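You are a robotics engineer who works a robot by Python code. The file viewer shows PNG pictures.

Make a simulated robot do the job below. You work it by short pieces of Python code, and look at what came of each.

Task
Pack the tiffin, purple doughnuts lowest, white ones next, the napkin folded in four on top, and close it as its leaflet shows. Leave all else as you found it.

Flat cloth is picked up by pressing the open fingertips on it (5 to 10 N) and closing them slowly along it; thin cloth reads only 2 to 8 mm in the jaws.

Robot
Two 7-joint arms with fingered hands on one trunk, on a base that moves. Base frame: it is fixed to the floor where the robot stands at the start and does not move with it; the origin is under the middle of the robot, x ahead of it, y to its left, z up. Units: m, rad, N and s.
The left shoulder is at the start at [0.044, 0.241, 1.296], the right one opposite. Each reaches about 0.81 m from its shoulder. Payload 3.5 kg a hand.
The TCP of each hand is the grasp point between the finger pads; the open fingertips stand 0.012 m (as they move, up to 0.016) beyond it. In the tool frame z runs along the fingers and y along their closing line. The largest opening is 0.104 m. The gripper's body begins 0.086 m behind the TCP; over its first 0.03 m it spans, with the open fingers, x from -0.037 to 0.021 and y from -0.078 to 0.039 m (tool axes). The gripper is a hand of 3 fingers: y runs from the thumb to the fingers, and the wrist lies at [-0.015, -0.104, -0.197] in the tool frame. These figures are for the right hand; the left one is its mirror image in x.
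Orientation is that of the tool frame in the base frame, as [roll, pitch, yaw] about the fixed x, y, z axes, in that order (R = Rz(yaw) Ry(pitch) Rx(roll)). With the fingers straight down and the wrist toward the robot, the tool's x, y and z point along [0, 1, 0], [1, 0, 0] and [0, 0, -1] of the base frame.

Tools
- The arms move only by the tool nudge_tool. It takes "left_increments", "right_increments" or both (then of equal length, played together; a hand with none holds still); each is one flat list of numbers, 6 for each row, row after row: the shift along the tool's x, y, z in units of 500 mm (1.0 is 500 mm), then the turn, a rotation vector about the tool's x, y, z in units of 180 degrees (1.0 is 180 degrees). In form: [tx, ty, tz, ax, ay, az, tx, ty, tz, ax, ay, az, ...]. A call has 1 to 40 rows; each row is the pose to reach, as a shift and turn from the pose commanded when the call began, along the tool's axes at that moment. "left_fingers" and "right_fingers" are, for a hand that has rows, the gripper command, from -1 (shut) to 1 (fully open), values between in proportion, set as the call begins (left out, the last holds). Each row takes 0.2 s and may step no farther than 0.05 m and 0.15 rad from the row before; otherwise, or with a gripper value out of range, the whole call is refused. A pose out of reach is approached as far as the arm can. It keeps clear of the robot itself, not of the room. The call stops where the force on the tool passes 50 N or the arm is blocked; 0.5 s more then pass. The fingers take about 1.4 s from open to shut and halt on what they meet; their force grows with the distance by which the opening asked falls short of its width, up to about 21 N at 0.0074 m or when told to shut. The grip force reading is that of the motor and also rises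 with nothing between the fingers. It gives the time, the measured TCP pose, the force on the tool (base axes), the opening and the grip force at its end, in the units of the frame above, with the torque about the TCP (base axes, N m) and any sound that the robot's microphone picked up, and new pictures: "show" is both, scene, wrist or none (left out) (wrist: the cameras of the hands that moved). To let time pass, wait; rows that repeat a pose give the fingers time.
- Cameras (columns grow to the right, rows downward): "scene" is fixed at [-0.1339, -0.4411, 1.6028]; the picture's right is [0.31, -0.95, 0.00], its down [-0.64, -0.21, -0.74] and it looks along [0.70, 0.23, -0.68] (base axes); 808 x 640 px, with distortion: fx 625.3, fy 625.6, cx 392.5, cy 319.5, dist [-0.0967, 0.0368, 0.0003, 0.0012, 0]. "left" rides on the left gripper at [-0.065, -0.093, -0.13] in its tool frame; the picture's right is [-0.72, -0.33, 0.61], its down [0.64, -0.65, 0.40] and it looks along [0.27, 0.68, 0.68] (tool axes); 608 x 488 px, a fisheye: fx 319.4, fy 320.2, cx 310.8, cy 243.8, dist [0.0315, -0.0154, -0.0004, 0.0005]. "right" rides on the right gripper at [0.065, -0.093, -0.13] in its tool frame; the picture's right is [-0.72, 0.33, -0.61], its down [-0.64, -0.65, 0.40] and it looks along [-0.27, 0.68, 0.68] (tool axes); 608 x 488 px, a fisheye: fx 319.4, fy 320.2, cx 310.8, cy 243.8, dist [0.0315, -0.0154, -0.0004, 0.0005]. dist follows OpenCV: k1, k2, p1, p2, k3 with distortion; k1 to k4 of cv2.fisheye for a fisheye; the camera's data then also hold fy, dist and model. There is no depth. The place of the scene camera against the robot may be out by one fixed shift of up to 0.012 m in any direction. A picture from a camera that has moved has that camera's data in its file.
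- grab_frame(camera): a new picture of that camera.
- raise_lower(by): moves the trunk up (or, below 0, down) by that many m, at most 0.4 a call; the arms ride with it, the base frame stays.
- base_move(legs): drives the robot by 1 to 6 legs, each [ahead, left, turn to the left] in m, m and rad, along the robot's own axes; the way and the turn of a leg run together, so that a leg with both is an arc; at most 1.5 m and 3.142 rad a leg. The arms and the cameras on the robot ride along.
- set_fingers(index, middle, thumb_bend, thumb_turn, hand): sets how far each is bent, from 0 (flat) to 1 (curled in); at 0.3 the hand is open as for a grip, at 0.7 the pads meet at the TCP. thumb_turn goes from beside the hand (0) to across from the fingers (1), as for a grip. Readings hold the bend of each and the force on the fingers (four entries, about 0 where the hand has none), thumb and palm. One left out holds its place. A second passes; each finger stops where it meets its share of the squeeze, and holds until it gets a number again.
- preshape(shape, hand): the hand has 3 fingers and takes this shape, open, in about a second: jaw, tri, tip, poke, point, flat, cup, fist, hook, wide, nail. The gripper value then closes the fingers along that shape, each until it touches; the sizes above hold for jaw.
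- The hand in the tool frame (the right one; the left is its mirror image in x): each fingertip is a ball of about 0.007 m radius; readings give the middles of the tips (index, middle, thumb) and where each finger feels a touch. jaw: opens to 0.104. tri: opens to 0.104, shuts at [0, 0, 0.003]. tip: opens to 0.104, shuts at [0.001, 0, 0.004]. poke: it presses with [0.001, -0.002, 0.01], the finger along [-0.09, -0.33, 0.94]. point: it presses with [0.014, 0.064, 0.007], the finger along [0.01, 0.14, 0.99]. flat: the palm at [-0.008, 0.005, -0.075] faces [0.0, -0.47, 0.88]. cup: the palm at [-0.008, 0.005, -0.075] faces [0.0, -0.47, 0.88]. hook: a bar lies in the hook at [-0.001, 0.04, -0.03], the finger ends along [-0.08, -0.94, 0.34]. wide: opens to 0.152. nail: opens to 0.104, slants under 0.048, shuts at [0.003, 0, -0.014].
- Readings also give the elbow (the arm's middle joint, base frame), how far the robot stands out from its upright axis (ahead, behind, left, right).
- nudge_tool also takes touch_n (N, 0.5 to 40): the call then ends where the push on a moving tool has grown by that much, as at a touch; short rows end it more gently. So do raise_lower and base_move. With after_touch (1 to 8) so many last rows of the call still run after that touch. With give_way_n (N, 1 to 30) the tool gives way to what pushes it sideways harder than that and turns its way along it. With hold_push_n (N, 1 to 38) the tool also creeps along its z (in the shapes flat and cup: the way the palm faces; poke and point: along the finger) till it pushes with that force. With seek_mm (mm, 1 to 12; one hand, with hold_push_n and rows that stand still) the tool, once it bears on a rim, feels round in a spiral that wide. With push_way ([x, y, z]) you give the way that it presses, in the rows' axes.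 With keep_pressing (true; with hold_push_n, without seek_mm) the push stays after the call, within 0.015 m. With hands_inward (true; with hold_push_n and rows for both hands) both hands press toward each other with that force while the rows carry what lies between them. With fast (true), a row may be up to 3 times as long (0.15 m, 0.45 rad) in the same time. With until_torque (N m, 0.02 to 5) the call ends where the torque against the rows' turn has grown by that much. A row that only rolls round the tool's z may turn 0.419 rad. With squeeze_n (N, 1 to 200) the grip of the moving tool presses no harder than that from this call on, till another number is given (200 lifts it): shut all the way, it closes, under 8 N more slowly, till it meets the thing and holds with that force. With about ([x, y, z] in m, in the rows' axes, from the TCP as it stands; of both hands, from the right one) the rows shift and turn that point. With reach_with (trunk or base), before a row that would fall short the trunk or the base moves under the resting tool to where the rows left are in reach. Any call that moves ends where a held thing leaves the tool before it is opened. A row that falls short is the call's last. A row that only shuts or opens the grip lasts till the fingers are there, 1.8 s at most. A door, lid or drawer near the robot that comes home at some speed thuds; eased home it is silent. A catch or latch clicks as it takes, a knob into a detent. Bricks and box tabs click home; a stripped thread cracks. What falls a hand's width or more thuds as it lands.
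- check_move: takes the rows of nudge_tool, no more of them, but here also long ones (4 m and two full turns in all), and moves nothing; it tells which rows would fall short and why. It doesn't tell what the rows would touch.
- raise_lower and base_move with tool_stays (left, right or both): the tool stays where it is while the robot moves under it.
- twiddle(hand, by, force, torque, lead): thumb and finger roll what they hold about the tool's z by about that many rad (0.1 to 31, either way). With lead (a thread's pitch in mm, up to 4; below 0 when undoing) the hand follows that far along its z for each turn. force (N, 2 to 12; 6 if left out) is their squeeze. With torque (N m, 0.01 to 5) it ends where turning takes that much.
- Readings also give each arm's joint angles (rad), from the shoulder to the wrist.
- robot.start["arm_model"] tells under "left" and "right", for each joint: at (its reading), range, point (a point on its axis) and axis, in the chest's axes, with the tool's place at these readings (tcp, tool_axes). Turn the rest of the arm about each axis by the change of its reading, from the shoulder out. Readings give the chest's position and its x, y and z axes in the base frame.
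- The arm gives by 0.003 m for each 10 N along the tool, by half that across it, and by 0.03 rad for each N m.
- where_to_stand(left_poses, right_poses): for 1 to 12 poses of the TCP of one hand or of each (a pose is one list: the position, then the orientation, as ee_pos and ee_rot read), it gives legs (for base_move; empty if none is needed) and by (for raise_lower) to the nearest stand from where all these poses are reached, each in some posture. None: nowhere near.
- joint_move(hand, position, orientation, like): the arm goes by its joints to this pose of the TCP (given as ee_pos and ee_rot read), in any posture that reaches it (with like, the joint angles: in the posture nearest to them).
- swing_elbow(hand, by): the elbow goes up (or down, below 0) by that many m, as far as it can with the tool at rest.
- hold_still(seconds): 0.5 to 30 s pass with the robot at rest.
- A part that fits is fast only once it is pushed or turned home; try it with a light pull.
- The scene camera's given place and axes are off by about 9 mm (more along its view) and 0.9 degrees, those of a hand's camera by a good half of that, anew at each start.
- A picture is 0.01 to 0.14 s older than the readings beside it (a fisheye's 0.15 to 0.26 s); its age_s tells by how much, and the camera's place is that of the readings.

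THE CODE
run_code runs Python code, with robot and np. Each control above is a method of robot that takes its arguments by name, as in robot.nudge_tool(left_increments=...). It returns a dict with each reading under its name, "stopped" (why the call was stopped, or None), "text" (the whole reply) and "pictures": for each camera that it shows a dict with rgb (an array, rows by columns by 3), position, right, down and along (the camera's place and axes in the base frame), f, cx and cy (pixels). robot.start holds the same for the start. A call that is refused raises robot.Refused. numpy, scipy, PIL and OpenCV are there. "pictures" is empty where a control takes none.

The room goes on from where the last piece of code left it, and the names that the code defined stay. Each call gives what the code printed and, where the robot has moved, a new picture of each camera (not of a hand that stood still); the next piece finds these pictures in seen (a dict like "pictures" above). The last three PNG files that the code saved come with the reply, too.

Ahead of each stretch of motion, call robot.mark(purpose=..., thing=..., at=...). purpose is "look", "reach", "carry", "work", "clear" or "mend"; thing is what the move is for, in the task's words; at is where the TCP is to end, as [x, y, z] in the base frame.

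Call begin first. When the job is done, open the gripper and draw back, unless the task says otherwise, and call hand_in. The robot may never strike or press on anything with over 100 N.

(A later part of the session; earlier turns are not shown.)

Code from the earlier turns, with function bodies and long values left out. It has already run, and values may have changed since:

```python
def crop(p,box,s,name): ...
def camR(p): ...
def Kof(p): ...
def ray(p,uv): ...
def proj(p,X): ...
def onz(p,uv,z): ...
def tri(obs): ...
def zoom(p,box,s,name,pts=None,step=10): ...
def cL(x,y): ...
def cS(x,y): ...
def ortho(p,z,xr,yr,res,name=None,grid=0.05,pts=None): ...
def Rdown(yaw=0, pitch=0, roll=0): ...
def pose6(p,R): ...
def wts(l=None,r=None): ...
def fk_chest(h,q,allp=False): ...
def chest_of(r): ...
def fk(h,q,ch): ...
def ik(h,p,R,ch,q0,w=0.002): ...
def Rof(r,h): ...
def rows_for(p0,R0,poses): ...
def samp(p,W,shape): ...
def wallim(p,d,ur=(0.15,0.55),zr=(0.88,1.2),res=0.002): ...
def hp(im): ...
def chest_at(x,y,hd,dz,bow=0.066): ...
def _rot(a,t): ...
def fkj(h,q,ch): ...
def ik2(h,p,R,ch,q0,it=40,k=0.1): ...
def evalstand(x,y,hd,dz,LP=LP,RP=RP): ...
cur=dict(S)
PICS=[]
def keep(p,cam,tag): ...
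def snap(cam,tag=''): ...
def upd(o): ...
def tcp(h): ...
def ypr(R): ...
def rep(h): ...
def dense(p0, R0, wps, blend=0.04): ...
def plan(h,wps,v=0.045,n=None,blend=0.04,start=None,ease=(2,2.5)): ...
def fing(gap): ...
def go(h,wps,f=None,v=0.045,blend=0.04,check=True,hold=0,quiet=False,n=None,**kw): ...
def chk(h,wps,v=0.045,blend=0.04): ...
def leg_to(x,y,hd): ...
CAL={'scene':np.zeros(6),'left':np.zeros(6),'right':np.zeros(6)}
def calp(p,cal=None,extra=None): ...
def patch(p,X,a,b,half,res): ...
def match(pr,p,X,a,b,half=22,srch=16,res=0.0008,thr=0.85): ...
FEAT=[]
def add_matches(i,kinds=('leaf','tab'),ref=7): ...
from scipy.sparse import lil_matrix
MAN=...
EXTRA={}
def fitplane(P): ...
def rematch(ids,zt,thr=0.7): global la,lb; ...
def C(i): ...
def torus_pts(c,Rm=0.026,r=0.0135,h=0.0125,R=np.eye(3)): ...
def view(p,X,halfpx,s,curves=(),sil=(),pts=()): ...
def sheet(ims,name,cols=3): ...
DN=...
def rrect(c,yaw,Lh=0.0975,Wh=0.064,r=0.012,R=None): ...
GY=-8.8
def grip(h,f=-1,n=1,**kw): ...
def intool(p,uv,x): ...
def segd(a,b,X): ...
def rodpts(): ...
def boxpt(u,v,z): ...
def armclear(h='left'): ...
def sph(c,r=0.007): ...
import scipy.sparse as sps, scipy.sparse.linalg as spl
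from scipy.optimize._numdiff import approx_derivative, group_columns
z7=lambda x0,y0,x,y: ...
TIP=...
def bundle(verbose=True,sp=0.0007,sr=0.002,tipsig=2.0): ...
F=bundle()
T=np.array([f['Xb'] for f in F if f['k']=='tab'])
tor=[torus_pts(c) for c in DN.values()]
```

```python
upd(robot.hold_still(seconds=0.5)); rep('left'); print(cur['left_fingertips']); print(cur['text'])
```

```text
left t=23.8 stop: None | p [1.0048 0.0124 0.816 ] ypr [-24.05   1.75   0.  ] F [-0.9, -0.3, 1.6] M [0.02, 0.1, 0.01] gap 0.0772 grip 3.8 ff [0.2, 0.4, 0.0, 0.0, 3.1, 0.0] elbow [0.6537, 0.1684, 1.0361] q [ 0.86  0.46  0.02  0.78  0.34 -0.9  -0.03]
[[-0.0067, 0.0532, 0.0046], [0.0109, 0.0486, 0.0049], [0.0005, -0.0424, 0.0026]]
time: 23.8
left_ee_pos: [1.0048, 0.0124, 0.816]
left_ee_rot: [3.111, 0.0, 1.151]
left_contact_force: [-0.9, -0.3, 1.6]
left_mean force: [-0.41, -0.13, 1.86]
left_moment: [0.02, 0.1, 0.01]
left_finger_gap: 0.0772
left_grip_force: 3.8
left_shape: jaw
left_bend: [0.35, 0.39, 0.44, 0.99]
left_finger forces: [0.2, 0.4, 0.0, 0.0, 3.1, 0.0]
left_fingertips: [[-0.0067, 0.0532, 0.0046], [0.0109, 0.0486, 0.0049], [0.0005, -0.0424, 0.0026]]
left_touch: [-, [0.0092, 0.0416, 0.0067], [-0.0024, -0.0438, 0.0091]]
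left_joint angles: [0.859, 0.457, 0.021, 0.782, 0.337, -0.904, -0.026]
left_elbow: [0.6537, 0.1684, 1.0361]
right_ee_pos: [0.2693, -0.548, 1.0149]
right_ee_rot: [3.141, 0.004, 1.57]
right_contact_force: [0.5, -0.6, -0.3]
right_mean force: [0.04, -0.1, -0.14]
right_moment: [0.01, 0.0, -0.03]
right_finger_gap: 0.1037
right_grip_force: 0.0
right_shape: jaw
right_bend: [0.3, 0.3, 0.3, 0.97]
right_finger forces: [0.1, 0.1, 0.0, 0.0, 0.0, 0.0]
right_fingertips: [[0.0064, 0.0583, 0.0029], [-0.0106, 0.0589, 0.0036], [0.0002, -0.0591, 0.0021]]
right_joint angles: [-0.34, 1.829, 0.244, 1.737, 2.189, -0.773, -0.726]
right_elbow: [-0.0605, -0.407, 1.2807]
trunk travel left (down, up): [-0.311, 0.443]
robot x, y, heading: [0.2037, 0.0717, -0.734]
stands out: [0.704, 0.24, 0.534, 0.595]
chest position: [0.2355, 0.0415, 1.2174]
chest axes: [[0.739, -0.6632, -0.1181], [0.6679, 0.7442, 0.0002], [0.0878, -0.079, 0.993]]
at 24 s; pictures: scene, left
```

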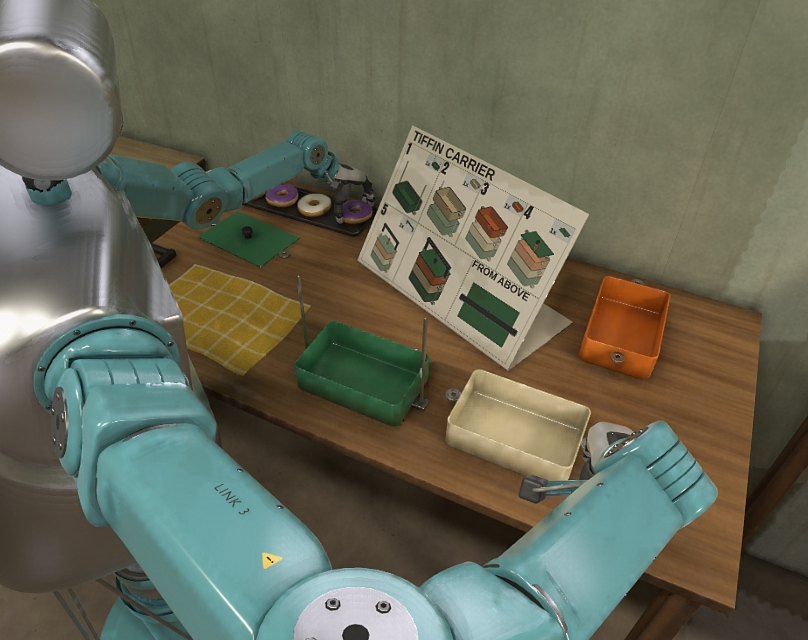

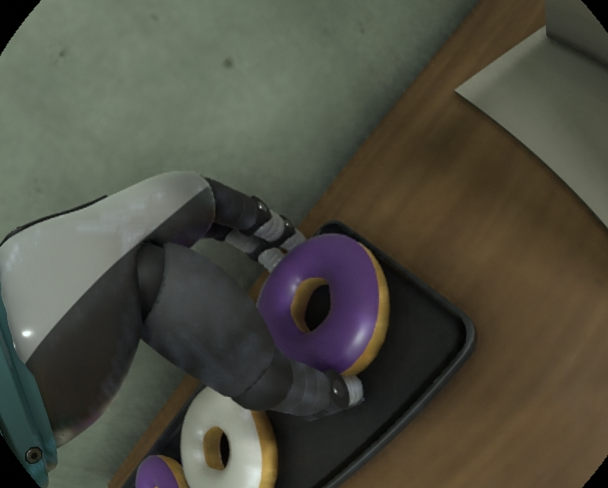

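```python
p,R=tcp('left')
go('left',[(p+[0,0,0.002],R)],hold=3,check=False); print(cur['left_fingertips'],cur.get('left_touch'))
```

```text
left t=24.9 stop: stopped in row 3 (left hand): the held thing left the tool; the commanded pose is now the measured one | p [1.0067 0.0125 0.8191] ypr [-24.05   2.04   0.  ] F [-1.1, 1.4, 1.1] M [-0.06, -0.06, -0.01] gap 0.0764 grip 8.8 ff [3.7, 1.7, 0.0, 0.2, 6.9, 0.1] elbow [0.6503, 0.1698, 1.0347] q [ 0.86  0.46  0.02  0.79  0.34 -0.9  -0.02]
    ["left joints allow a turn about the tool's z of: [0.349, -0.873]", 'stopped in row 3 (left hand): the held thing left the tool; the commanded pose is now the measured one']
[[-0.0063, 0.0504, 0.004], [0.0109, 0.0466, 0.0045], [-0.0003, -0.0401, 0.0036]] [[-0.0069, 0.0467, 0.0082], [0.0102, 0.0415, 0.0075], [-0.0015, -0.0348, 0.0037]]
at 25 s; pictures: scene
```

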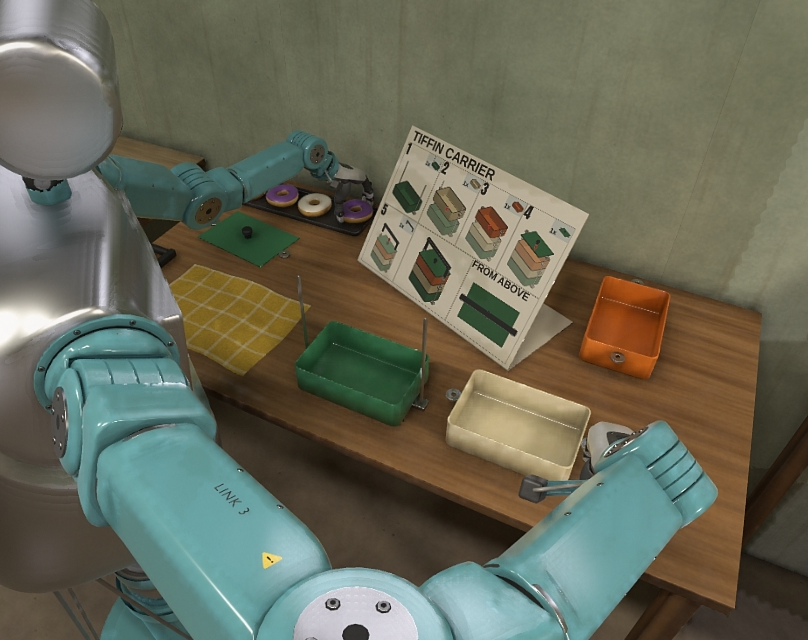

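```python
p,R=tcp('left')
go('left',[(p+[0,0,0.015],R)],v=0.004,check=False); print(cur['left_fingertips'],cur.get('left_touch'))
snap('left','p1 lift'); snap('scene','p1 lift')
sheet([view(C(-2),(310,300),(110,130),3.5),view(C(-1),DN['p1'],(60,55),8)],'a.png',2)
```

```text
left t=28.4 stop: None | p [1.0078 0.0129 0.8331] ypr [-24.05   2.04   0.  ] F [0.5, 0.5, -0.9] M [-0.01, -0.01, 0.04] gap 0.0701 grip 9.0 ff [4.6, 2.1, 0.1, 0.0, 6.5, 0.0] elbow [0.6506, 0.1772, 1.0349] q [ 0.85  0.47  0.02  0.84  0.34 -0.96 -0.01]
    ["left joints allow a turn about the tool's z of: [0.524, -0.873]"]
[[-0.0055, 0.0477, 0.0036], [0.0104, 0.046, 0.0034], [0.0, -0.0364, 0.0038]] [[-0.0057, 0.0436, 0.0018], [0.0083, 0.0401, 0.0042], [-0.0013, -0.0316, 0.0036]]
at 28 s; pictures: scene, left, a.png
```

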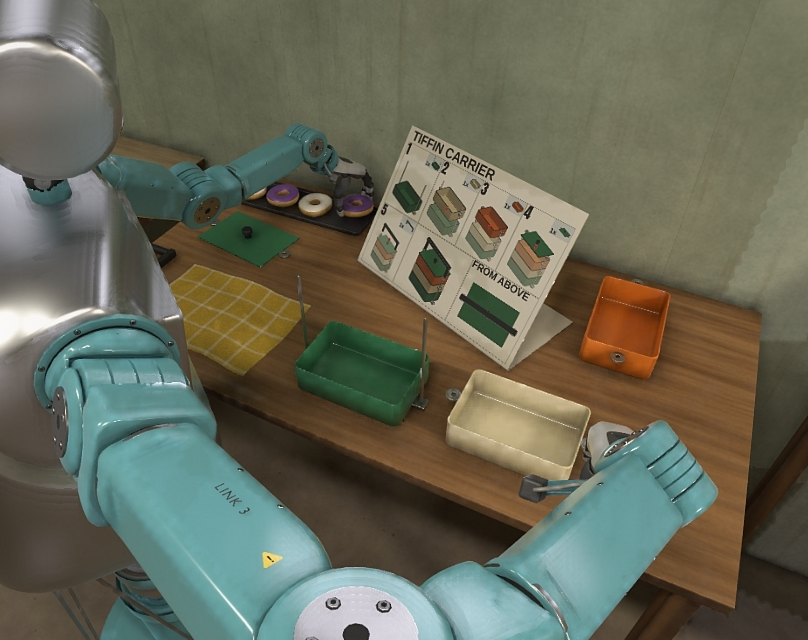

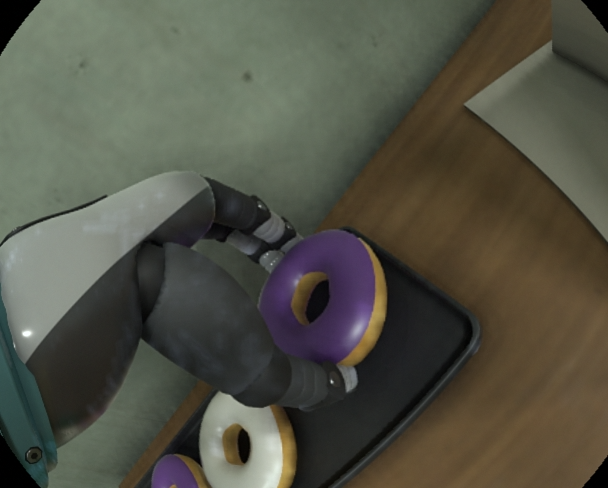

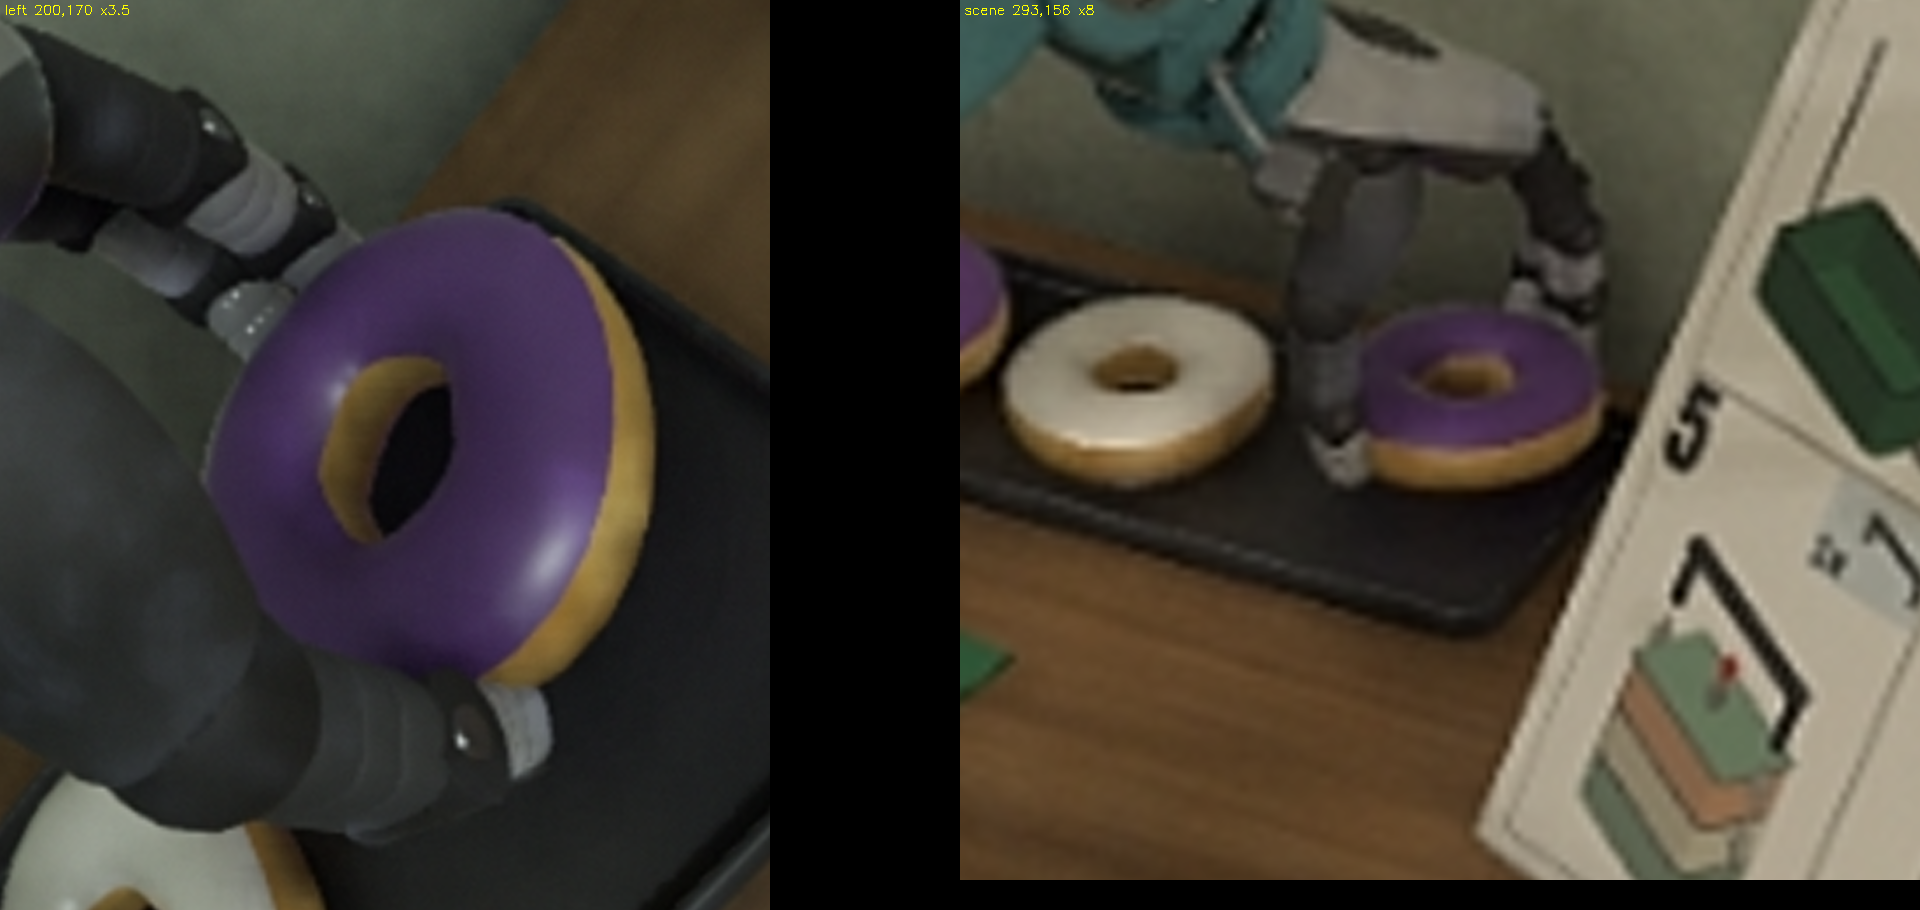

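```python
G=np.array([0.5265,-0.1843,0.856]); RODL=np.array([0.5433,-0.0758,0.997]);RODR=np.array([0.5093,-0.2929,0.997])
Rp=Rdown(GY-31,0,7)
robot.mark(purpose='carry',thing='purple doughnut',at=list(map(float,boxpt(-0.046,-0.003,0.822))))
p,R=tcp('left')
go('left',[(p+[-0.004,0,0.04],R,0.025),((0.80,-0.005,0.96),Rdown(-32),0.08),((0.64,-0.14,0.965),Rp,0.06),(boxpt(-0.046,0.0,0.935),Rp,0.03),(boxpt(-0.046,-0.003,0.885),Rp)],v=0.04)
print(cur['left_fingertips'],cur.get('left_touch'))
for c in('left','right','scene'): snap(c,'p1 over box')
P=armclear(); ch=chest_of(cur)
qq,e,m,P2=ik2('left',boxpt(-0.046,-0.003,0.82),Rp,ch,cur['left_joint angles'],k=0)
print('forearm now %.3f, at bottom %.3f'%(segd(P[3],P[5],rodpts()),segd(P2[3],P2[5],rodpts())),qq,m)
cv=[rrect(G,GY)]
sheet([view(C(-3),(330,300),(200,180),2.5,curves=cv),view(C(-1),G,(110,100),4.5,curves=cv)],'a.png',2)
```

```text
left t=32.5 stop: None | p [ 0.5147 -0.2277  0.8854] ypr [-39.97  -0.09   6.65] F [0.9, 0.0, 0.0] M [0.01, -0.02, 0.01] gap 0.0697 grip 9.1 ff [5.8, 3.1, 0.0, 0.1, 8.1, 0.0] elbow [0.59, 0.0544, 1.0253] q [ 0.99  0.12 -1.34  1.84  0.23 -1.89  1.33]
    ["left joints allow a turn about the tool's z of: [3.316, -0.175]"]
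[[-0.0055, 0.0471, 0.0031], [0.0109, 0.0425, 0.0039], [0.0012, -0.0368, 0.003]] [[-0.0055, 0.0427, 0.0034], [0.0071, 0.039, 0.0039], [0.0002, -0.0317, 0.003]]
forearm now 0.064, at bottom 0.047 [ 0.9101  0.1212 -1.4195  1.7049  0.1442 -1.725   1.3787] 0.28214938618792473
at 33 s; pictures: scene, left, a.png
```

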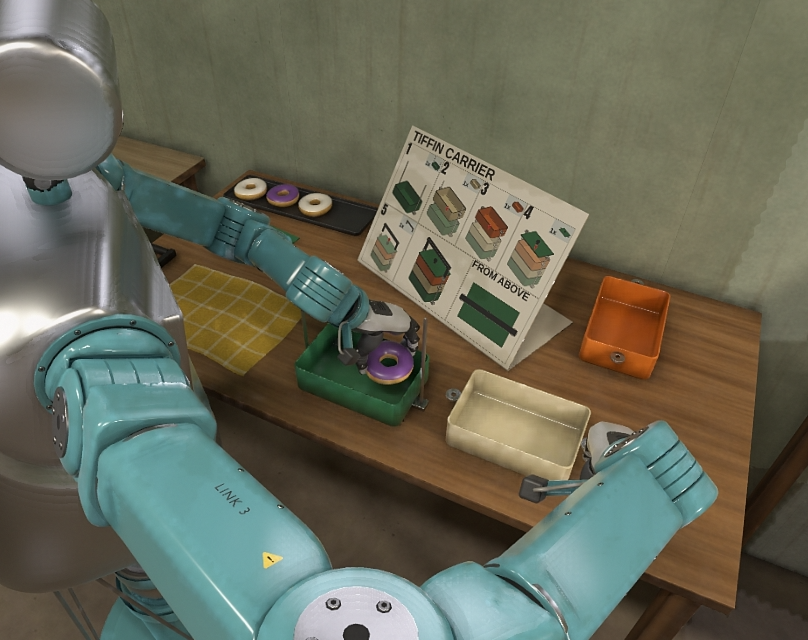

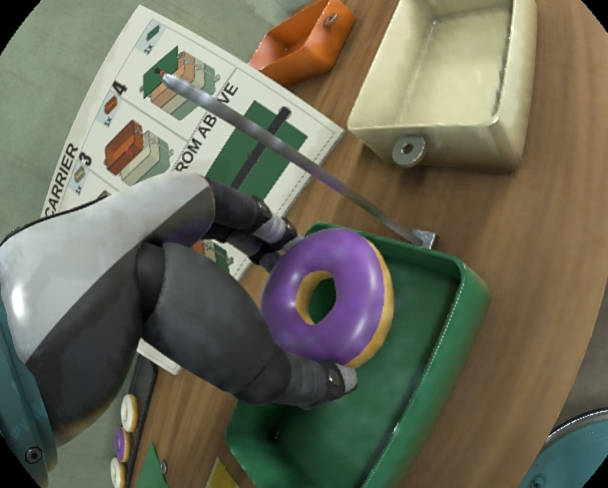

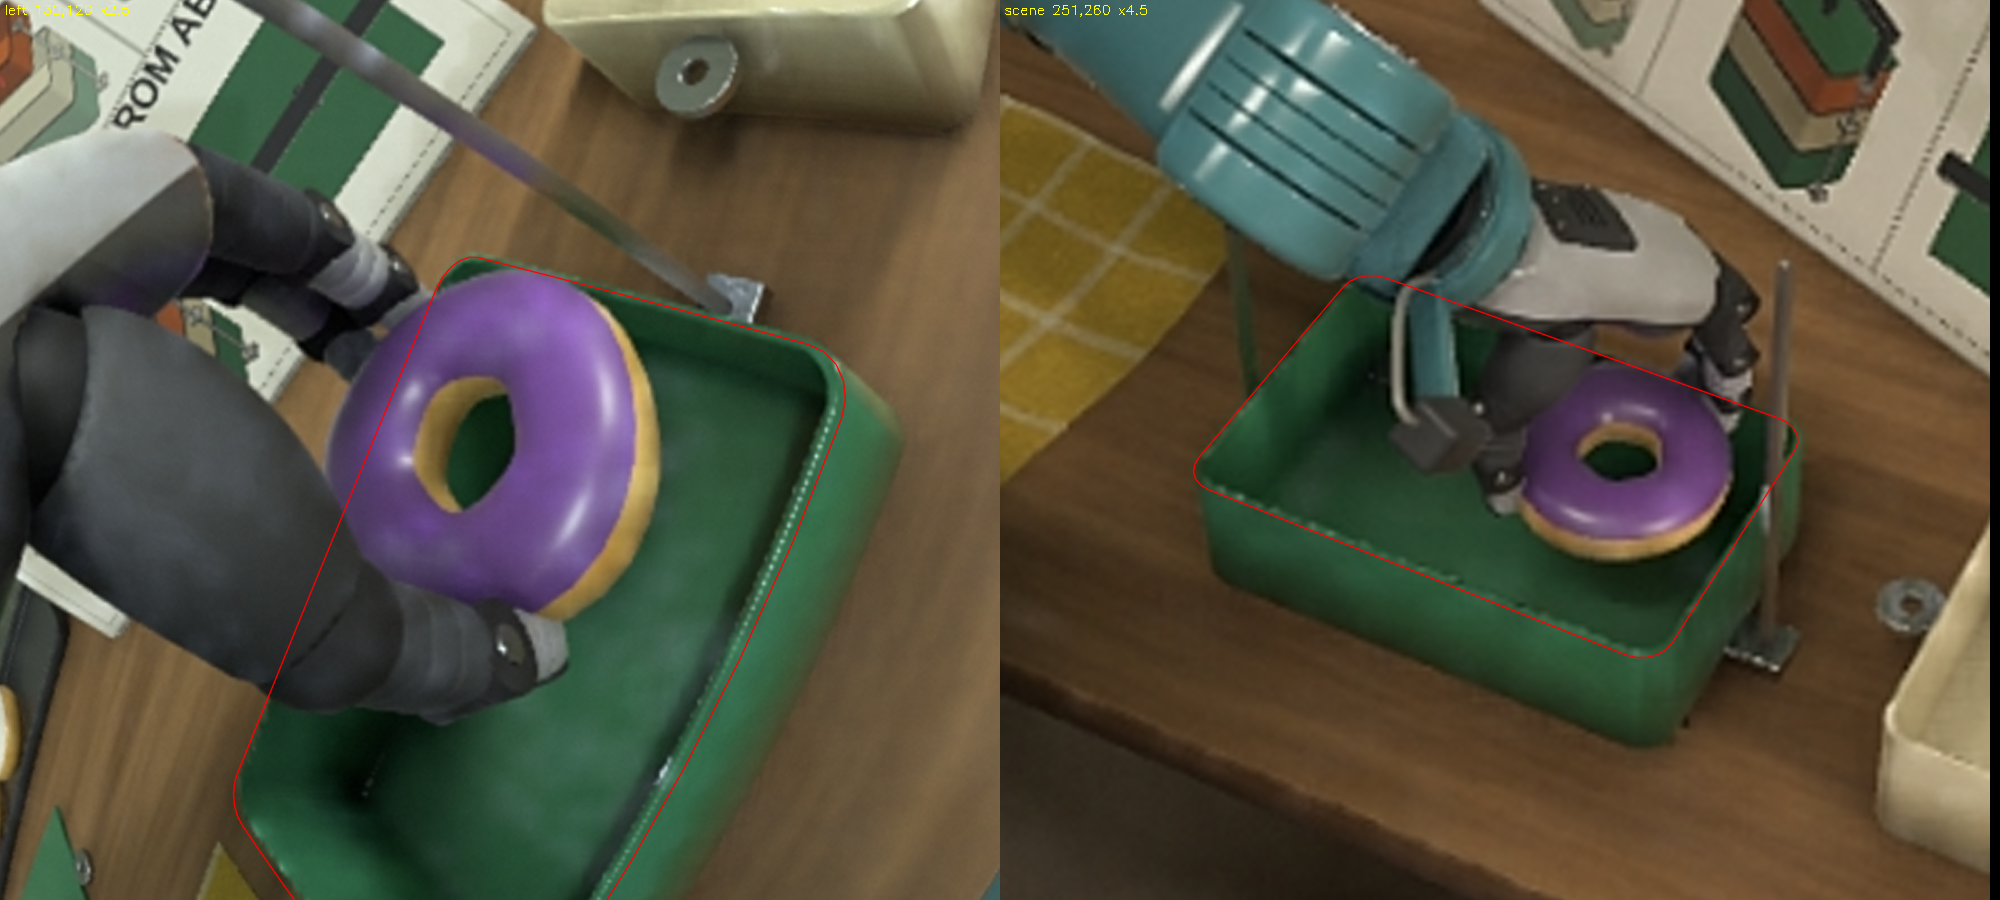

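```python
def swivel_scan(h,X,R,q0,ch,dirn,n=14,step=0.08):
    q,e,m,P=ik2(h,X,R,ch,q0,k=0); out=[]
    for i in range(n):
        out.append((q.copy(),P.copy(),e,m))
        a,B,P_,A=fkj(h,q,ch); J=np.vstack([np.cross(A,a-P_).T,A.T]); nvec=np.linalg.svd(J)[2][-1]
        dz=fkj(h,q+1e-3*nvec,ch)[2][3][2]-P_[3][2]
        q,e,m,P=ik2(h,X,R,ch,q+dirn*np.sign(dz)*step*nvec,k=0,it=12)
    return out
for z in(0.885,0.82):
  for d in(-1,1):
    print('z',z,'dir',d)
    for q,P,e,m in swivel_scan('left',boxpt(-0.046,-0.003,z),Rp,cur['left_joint angles'],ch,d,n=7,step=0.16):
        print('  elbow',P[3].round(3),'fore %.3f m %.2f e %.3f'%(segd(P[3],P[5],rodpts()),m,e),q.round(2))
```

```text
z 0.885 dir -1
  elbow [0.59  0.053 1.025] fore 0.064 m 0.12 e 0.000 [ 0.99  0.11 -1.34  1.83  0.23 -1.89  1.33]
  elbow [0.577 0.058 1.009] fore 0.062 m 0.10 e 0.000 [ 0.92  0.09 -1.27  1.83  0.14 -1.9   1.25]
  elbow [0.562 0.062 0.995] fore 0.063 m 0.09 e 0.000 [ 0.84  0.06 -1.2   1.83  0.06 -1.91  1.16]
  elbow [0.545 0.066 0.983] fore 0.067 m 0.09 e 0.000 [ 0.77  0.03 -1.13  1.83 -0.03 -1.91  1.08]
  elbow [0.527 0.069 0.971] fore 0.074 m 0.10 e 0.000 [ 0.71 -0.   -1.06  1.83 -0.12 -1.91  0.99]
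  elbow [0.508 0.071 0.962] fore 0.082 m 0.11 e 0.000 [ 0.64 -0.04 -1.    1.83 -0.2  -1.89  0.9 ]
  elbow [0.487 0.073 0.954] fore 0.091 m 0.13 e 0.000 [ 0.57 -0.09 -0.94  1.83 -0.29 -1.87  0.82]
z 0.885 dir 1
  elbow [0.59  0.053 1.025] fore 0.064 m 0.12 e 0.000 [ 0.99  0.11 -1.34  1.83  0.23 -1.89  1.33]
  elbow [0.602 0.048 1.042] fore 0.068 m 0.14 e 0.000 [ 1.07  0.12 -1.41  1.83  0.31 -1.87  1.42]
  elbow [0.612 0.042 1.06 ] fore 0.075 m 0.17 e 0.000 [ 1.14  0.13 -1.49  1.83  0.39 -1.84  1.5 ]
  elbow [0.621 0.036 1.078] fore 0.083 m 0.20 e 0.000 [ 1.22  0.14 -1.56  1.83  0.47 -1.8   1.58]
  elbow [0.627 0.029 1.098] fore 0.092 m 0.24 e 0.000 [ 1.3   0.13 -1.64  1.83  0.54 -1.76  1.65]
  elbow [0.631 0.022 1.119] fore 0.101 m 0.29 e 0.000 [ 1.38  0.12 -1.72  1.83  0.61 -1.72  1.73]
  elbow [0.633 0.015 1.14 ] fore 0.111 m 0.34 e 0.000 [ 1.46  0.11 -1.8   1.83  0.68 -1.66  1.8 ]
z 0.82 dir -1
  elbow [0.579 0.067 1.005] fore 0.047 m 0.28 e 0.000 [ 0.91  0.12 -1.42  1.7   0.14 -1.72  1.38]
  elbow [0.566 0.074 0.991] fore 0.053 m 0.27 e 0.000 [ 0.83  0.11 -1.34  1.7   0.07 -1.73  1.3 ]
  elbow [0.551 0.08  0.978] fore 0.061 m 0.27 e 0.000 [ 0.76  0.09 -1.26  1.7  -0.01 -1.74  1.21]
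  elbow [0.534 0.086 0.966] fore 0.069 m 0.28 e 0.000 [ 0.69  0.06 -1.18  1.7  -0.09 -1.73  1.13]
  elbow [0.516 0.09  0.956] fore 0.078 m 0.29 e 0.000 [ 0.62  0.03 -1.1   1.7  -0.17 -1.72  1.05]
  elbow [0.496 0.093 0.947] fore 0.087 m 0.31 e 0.000 [ 0.55 -0.01 -1.03  1.7  -0.25 -1.7   0.96]
  elbow [0.475 0.096 0.94 ] fore 0.096 m 0.33 e 0.000 [ 0.48 -0.05 -0.95  1.7  -0.33 -1.68  0.88]
z 0.82 dir 1
  elbow [0.579 0.067 1.005] fore 0.047 m 0.28 e 0.000 [ 0.91  0.12 -1.42  1.7   0.14 -1.72  1.38]
  elbow [0.591 0.06  1.021] fore 0.043 m 0.30 e 0.000 [ 0.99  0.13 -1.5   1.7   0.22 -1.71  1.46]
  elbow [0.601 0.052 1.037] fore 0.042 m 0.32 e 0.000 [ 1.06  0.13 -1.58  1.7   0.3  -1.69  1.54]
  elbow [0.609 0.043 1.055] fore 0.045 m 0.35 e 0.000 [ 1.14  0.13 -1.67  1.7   0.37 -1.66  1.62]
  elbow [0.615 0.034 1.073] fore 0.050 m 0.38 e 0.000 [ 1.22  0.12 -1.75  1.7   0.45 -1.63  1.7 ]
  elbow [0.619 0.024 1.092] fore 0.058 m 0.42 e 0.000 [ 1.3   0.1  -1.83  1.7   0.52 -1.59  1.77]
  elbow [0.62  0.014 1.111] fore 0.066 m 0.46 e 0.000 [ 1.37  0.08 -1.92  1.7   0.59 -1.54  1.84]
at 33 s; pictures: none, as the robot has not moved
```

```python
upd(robot.swing_elbow(hand='left',by=0.16)); rep('left')
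P=armclear(); ch=chest_of(cur)
qq,e,m,P2=ik2('left',boxpt(-0.046,-0.003,0.82),Rp,ch,cur['left_joint angles'],k=0)
print('forearm now %.3f, at bottom %.3f'%(segd(P[3],P[5],rodpts()),segd(P2[3],P2[5],rodpts())),qq,m)
```

```text
left t=33.9 stop: None | p [ 0.5148 -0.2279  0.8855] ypr [-39.81   0.03   6.59] F [0.4, -0.8, -0.7] M [0.04, 0.03, 0.02] gap 0.0697 grip 8.8 ff [5.8, 3.0, 0.0, 0.0, 8.3, 0.1] elbow [0.6328, 0.0037, 1.1846] q [ 1.61  0.07 -1.94  1.84  0.8  -1.54  1.92]
forearm now 0.129, at bottom 0.081 [ 1.4888  0.0242 -2.0453  1.7028  0.6885 -1.4601  1.9545] 0.42561612497513757
at 34 s; pictures: scene
```

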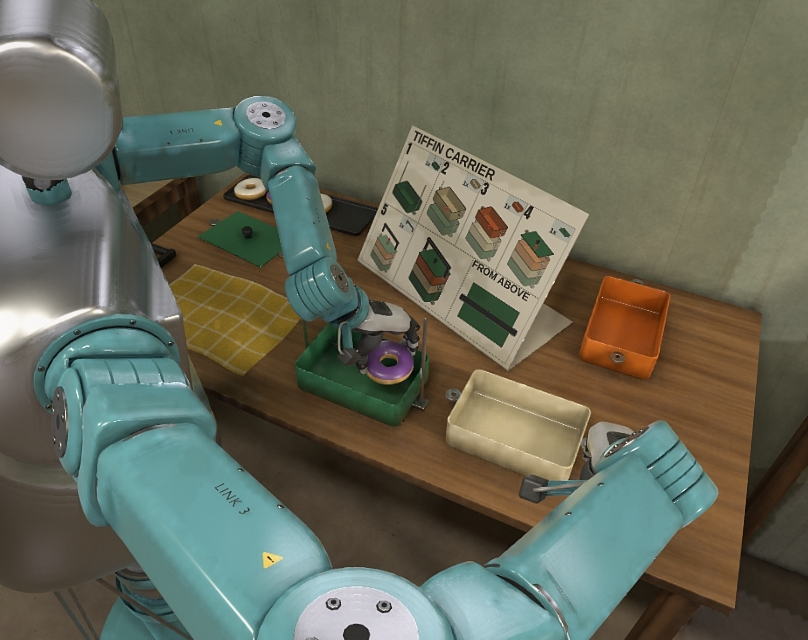

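```python
go('left',[(boxpt(-0.045,-0.002,0.86),Rp,0.01),(boxpt(-0.045,-0.002,0.815),Rp)],v=0.012,touch_n=2)
print(cur['left_fingertips'],cur.get('left_touch'))
P=armclear(); print('forearm %.3f'%segd(P[3],P[5],rodpts()))
for c in('left','scene'): snap(c,'p1 down')
sheet([view(C(-2),(330,300),(200,180),2.5,curves=cv),view(C(-1),G,(110,100),4.5,curves=cv)],'a.png',2)
```

```text
left t=37.5 stop: stopped in row 8 (left hand): the force on the tool changed by as much as was asked; the commanded pose now lies on the row's line, as far along as the tool got | p [ 0.5173 -0.2301  0.8192] ypr [-39.9   -0.2    7.33] F [0.2, 0.5, 0.4] M [-0.01, 0.04, 0.0] gap 0.0697 grip 9.2 ff [6.3, 3.1, 0.1, 0.0, 8.1, 0.0] elbow [0.6147, 0.0026, 1.1417] q [ 1.49  0.03 -2.04  1.69  0.69 -1.46  1.93]
    ["left joints allow a turn about the tool's z of: [1.222, -1.396]", "stopped in row 8 (left hand): the force on the tool changed by as much as was asked; the commanded pose now lies on the row's line, as far along as the tool got"]
[[-0.0049, 0.0477, 0.0035], [0.0104, 0.0446, 0.0042], [0.0012, -0.0368, 0.003]] [[-0.0039, 0.0433, 0.0041], [0.0081, 0.0392, 0.0031], [0.0001, -0.0316, 0.0028]]
forearm 0.081
at 38 s; pictures: scene, left, a.png
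```

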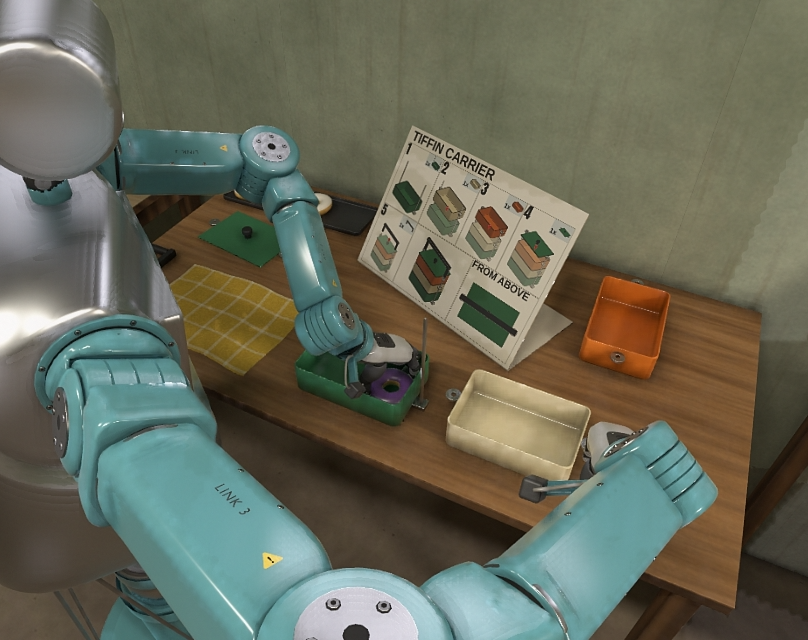

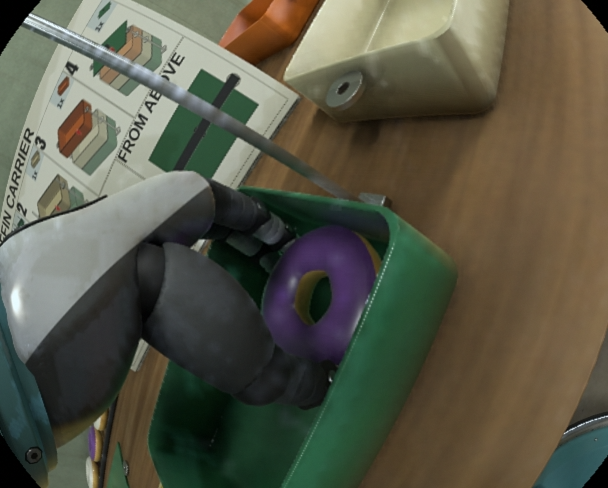

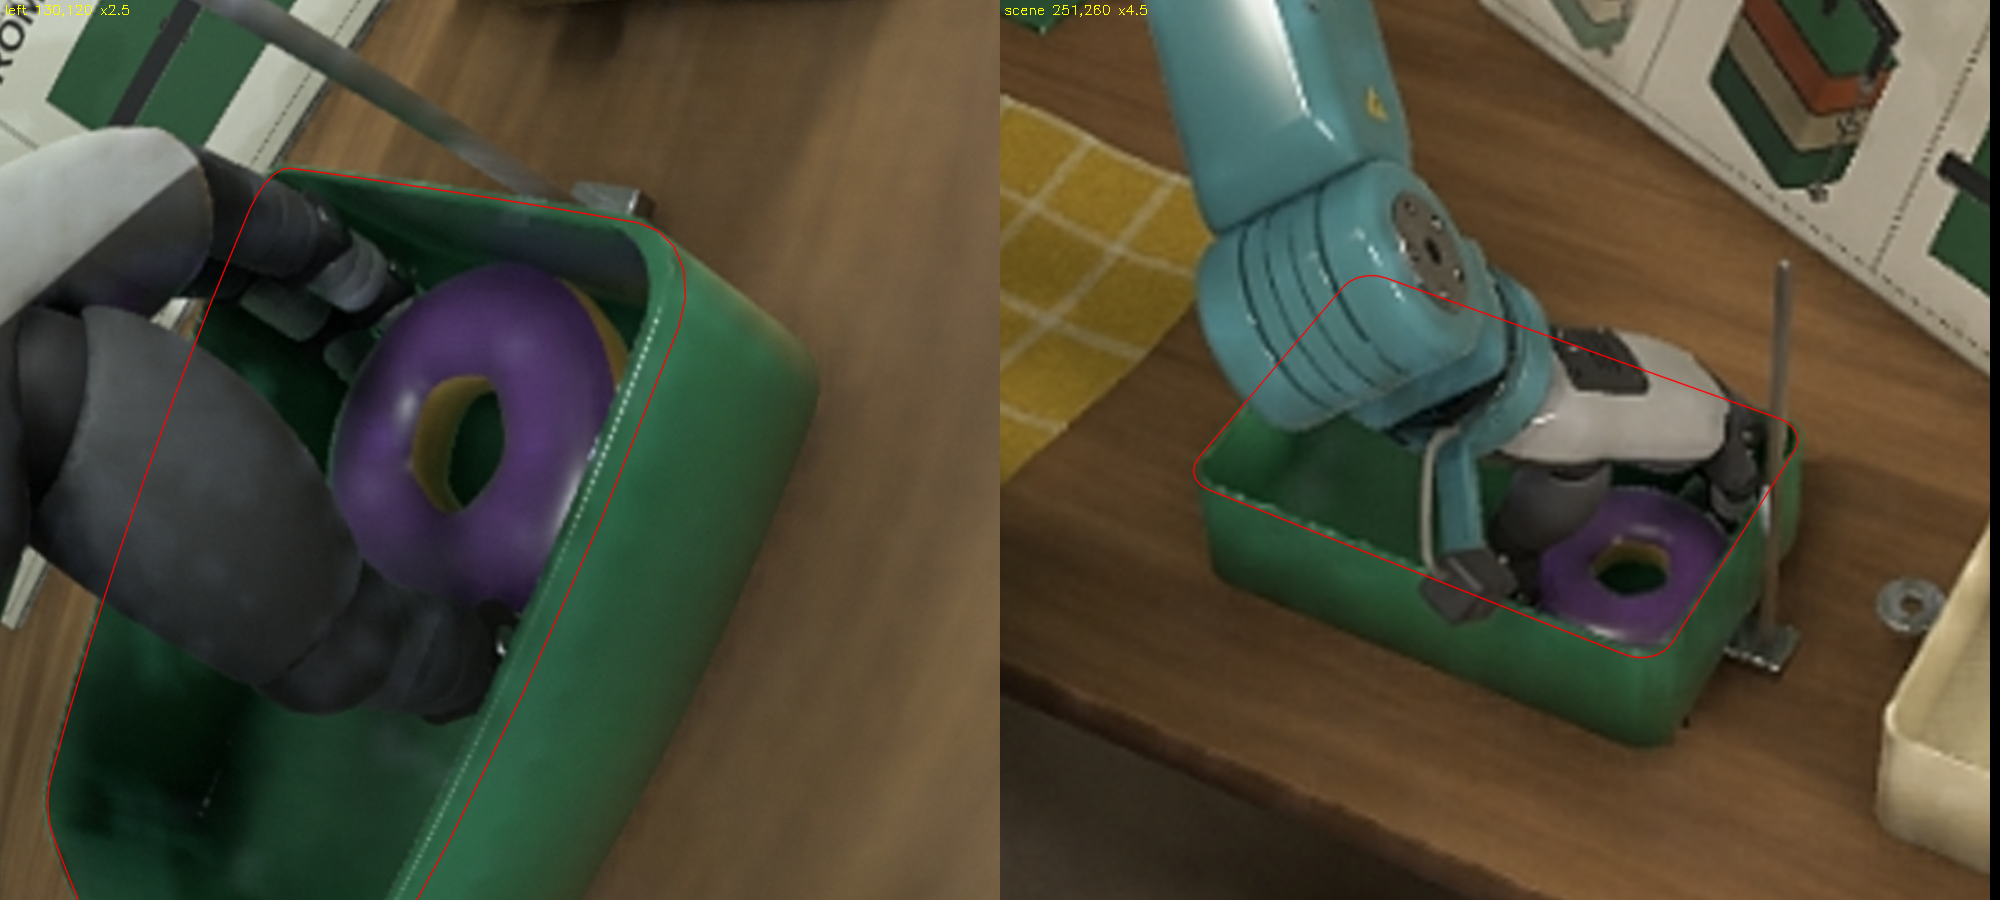

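```python
robot.mark(purpose='clear',thing='purple doughnut',at=list(map(float,boxpt(-0.045,-0.002,0.92))))
grip('left',fing(0.088))
p,R=tcp('left')
robot.mark(purpose='reach',thing='second purple doughnut',at=[1.018,0.202,0.8195])
Rk=Rdown(-14,3)
go('left',[(p+[0,0,0.075],R,0.015),(boxpt(-0.04,0.02,0.95),R,0.03),((0.66,-0.13,0.97),Rdown(-36),0.06),((0.97,0.18,0.93),Rk,0.06),((1.018,0.202,0.86),Rk)],v=0.045)
for c in('left','scene'): snap(c,'over p2')
tor=[torus_pts(DN[k]) for k in('w1','p2','w2')]
sheet([view(C(-2),DN['p2'],(150,150),3,sil=tor),view(C(-1),G,(110,100),4.5,curves=cv)],'a.png',2)
```

```text
left t=39.1 stop: None | p [ 0.517  -0.23    0.8189] ypr [-39.88  -0.32   7.33] F [-0.8, 0.7, -0.3] M [0.0, -0.01, -0.01] gap 0.091 grip 0.0 ff [0.0, 1.1, 0.0, 0.0, 0.0, 0.0] elbow [0.6173, -0.0027, 1.1412] q [ 1.49  0.03 -2.04  1.69  0.7  -1.46  1.93]
    ["left joints allow a turn about the tool's z of: [1.222, -1.396]"]
   tips [[-0.0061, 0.0518, 0.0041], [0.0108, 0.0541, 0.0042], [0.0006, -0.0514, 0.0033]]
left t=43.5 stop: None | p [1.018  0.202  0.8597] ypr [-13.97   3.01   0.11] F [0.0, -0.2, 0.3] M [-0.03, 0.02, 0.01] gap 0.0893 grip 0.1 ff [0.1, 0.1, 0.0, 0.0, 0.0, 0.0] elbow [0.6798, 0.3377, 1.1854] q [ 1.57  1.25 -2.05  1.08  1.39 -0.39  0.62]
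    ["left joints allow a turn about the tool's z of: [0.0, 0.0]"]
at 44 s; pictures: scene, left, a.png
```

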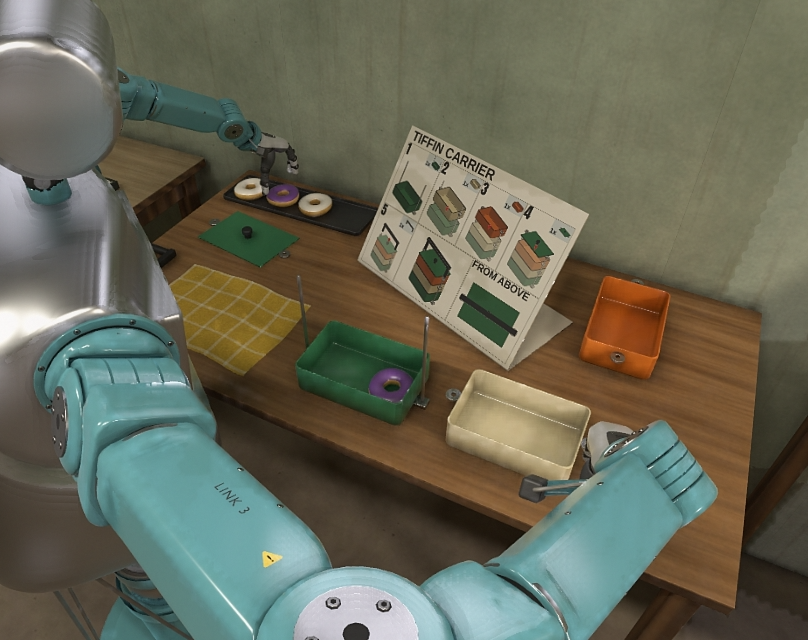

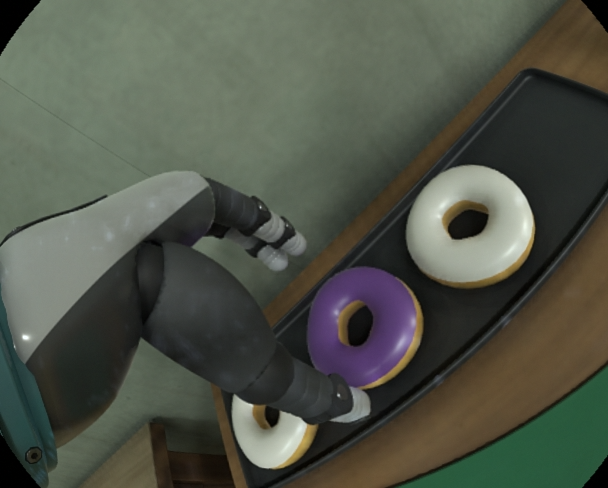

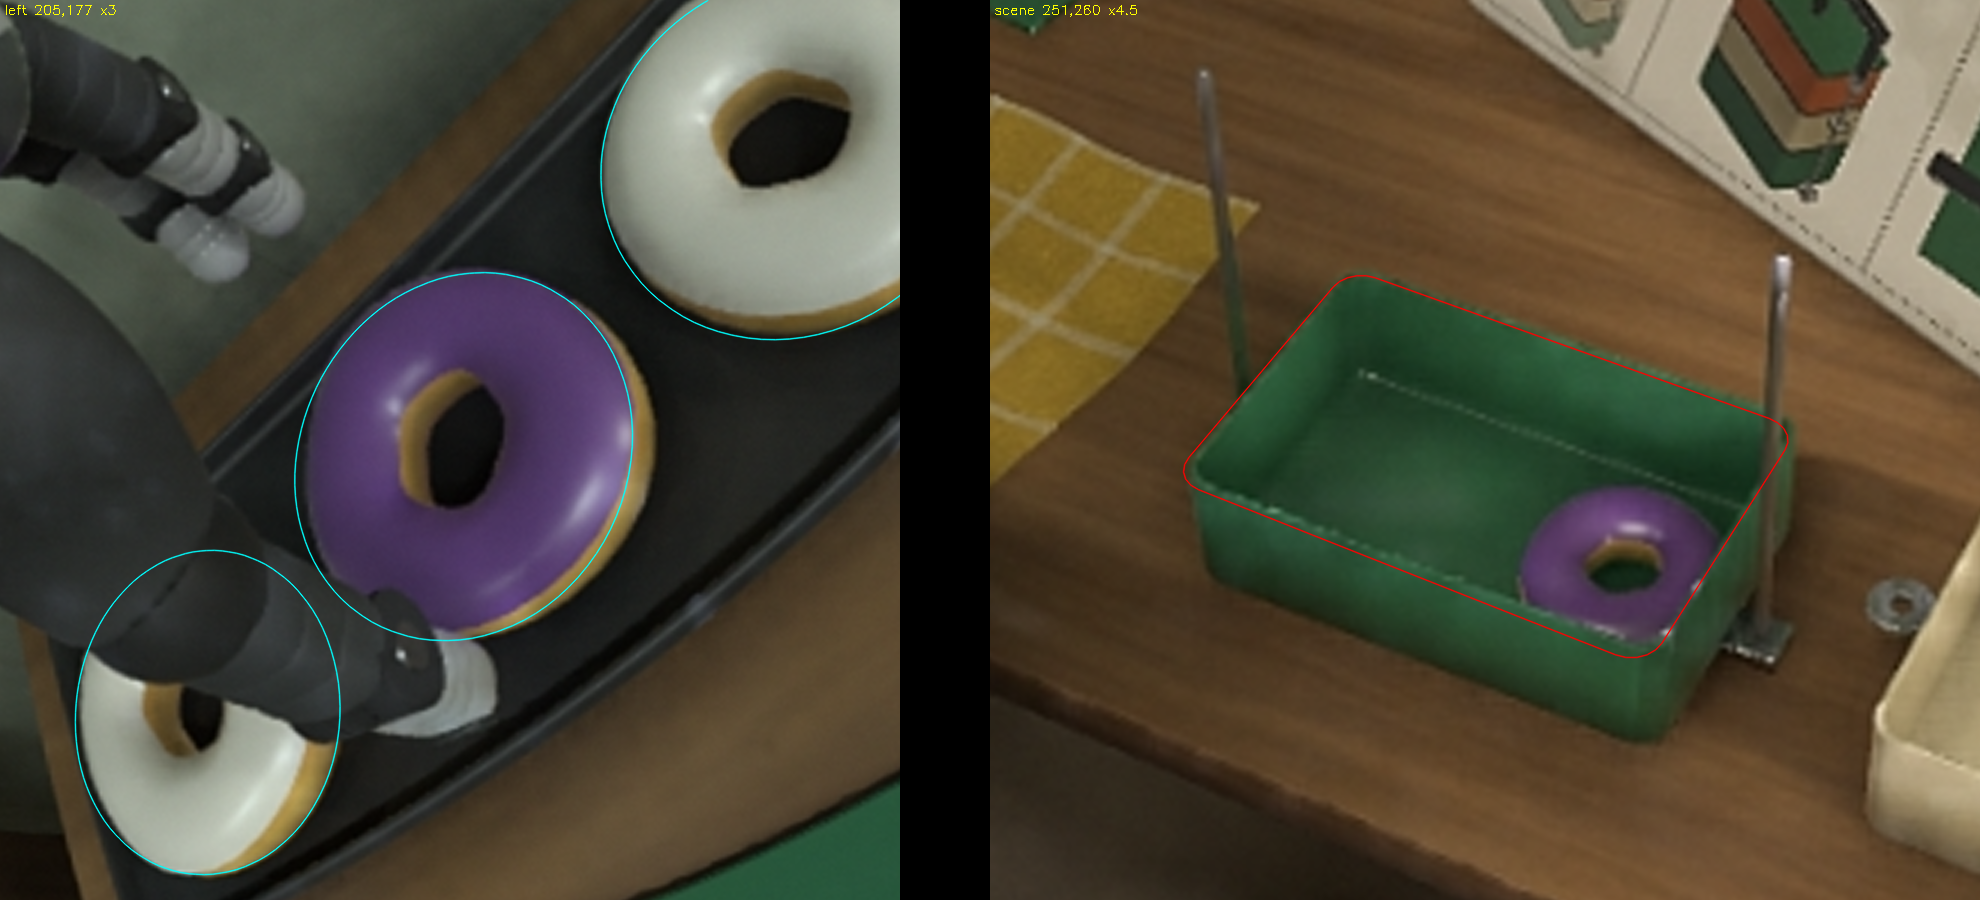

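```python
Rk=Rdown(-14,3,5)
go('left',[((1.019,0.1975,0.842),Rk,0.01),((1.019,0.1975,0.8195),Rk)],v=0.012,touch_n=3)
grip('left',-1,n=4,squeeze_n=9); print(cur.get('left_touch'))
```

```text
left t=45.9 stop: stopped in row 6 (left hand): the force on the tool changed by as much as was asked; the commanded pose now lies on the row's line, as far along as the tool got | p [1.0179 0.1983 0.8239] ypr [-14.09   3.     4.59] F [-0.1, 1.1, -0.9] M [0.01, 0.06, 0.0] gap 0.0893 grip 0.0 ff [0.1, 0.0, 0.0, 0.0, 1.1, 0.1] elbow [0.6899, 0.3102, 1.1754] q [ 1.52  1.14 -2.14  1.01  1.23 -0.34  0.83]
    ["left joints allow a turn about the tool's z of: [0.0, -1.222]", "stopped in row 6 (left hand): the force on the tool changed by as much as was asked; the commanded pose now lies on the row's line, as far along as the tool got"]
left t=47.9 stop: None | p [1.018  0.1976 0.8252] ypr [-14.09   3.     4.59] F [-2.1, 1.5, 1.9] M [0.03, 0.03, -0.02] gap 0.0681 grip 8.7 ff [4.8, 2.4, 0.1, 0.0, 9.1, 0.0] elbow [0.6934, 0.3118, 1.1719] q [ 1.49  1.15 -2.09  1.01  1.22 -0.35  0.82]
    ["left joints allow a turn about the tool's z of: [0.0, -1.222]"]
   tips [[-0.0066, 0.0409, 0.0037], [0.011, 0.0384, 0.0025], [0.0003, -0.0444, 0.0024]]
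[[-0.0047, 0.0368, 0.0062], [0.0088, 0.036, 0.0071], [-0.0016, -0.0417, 0.0052]]
at 48 s; pictures: scene, left
```

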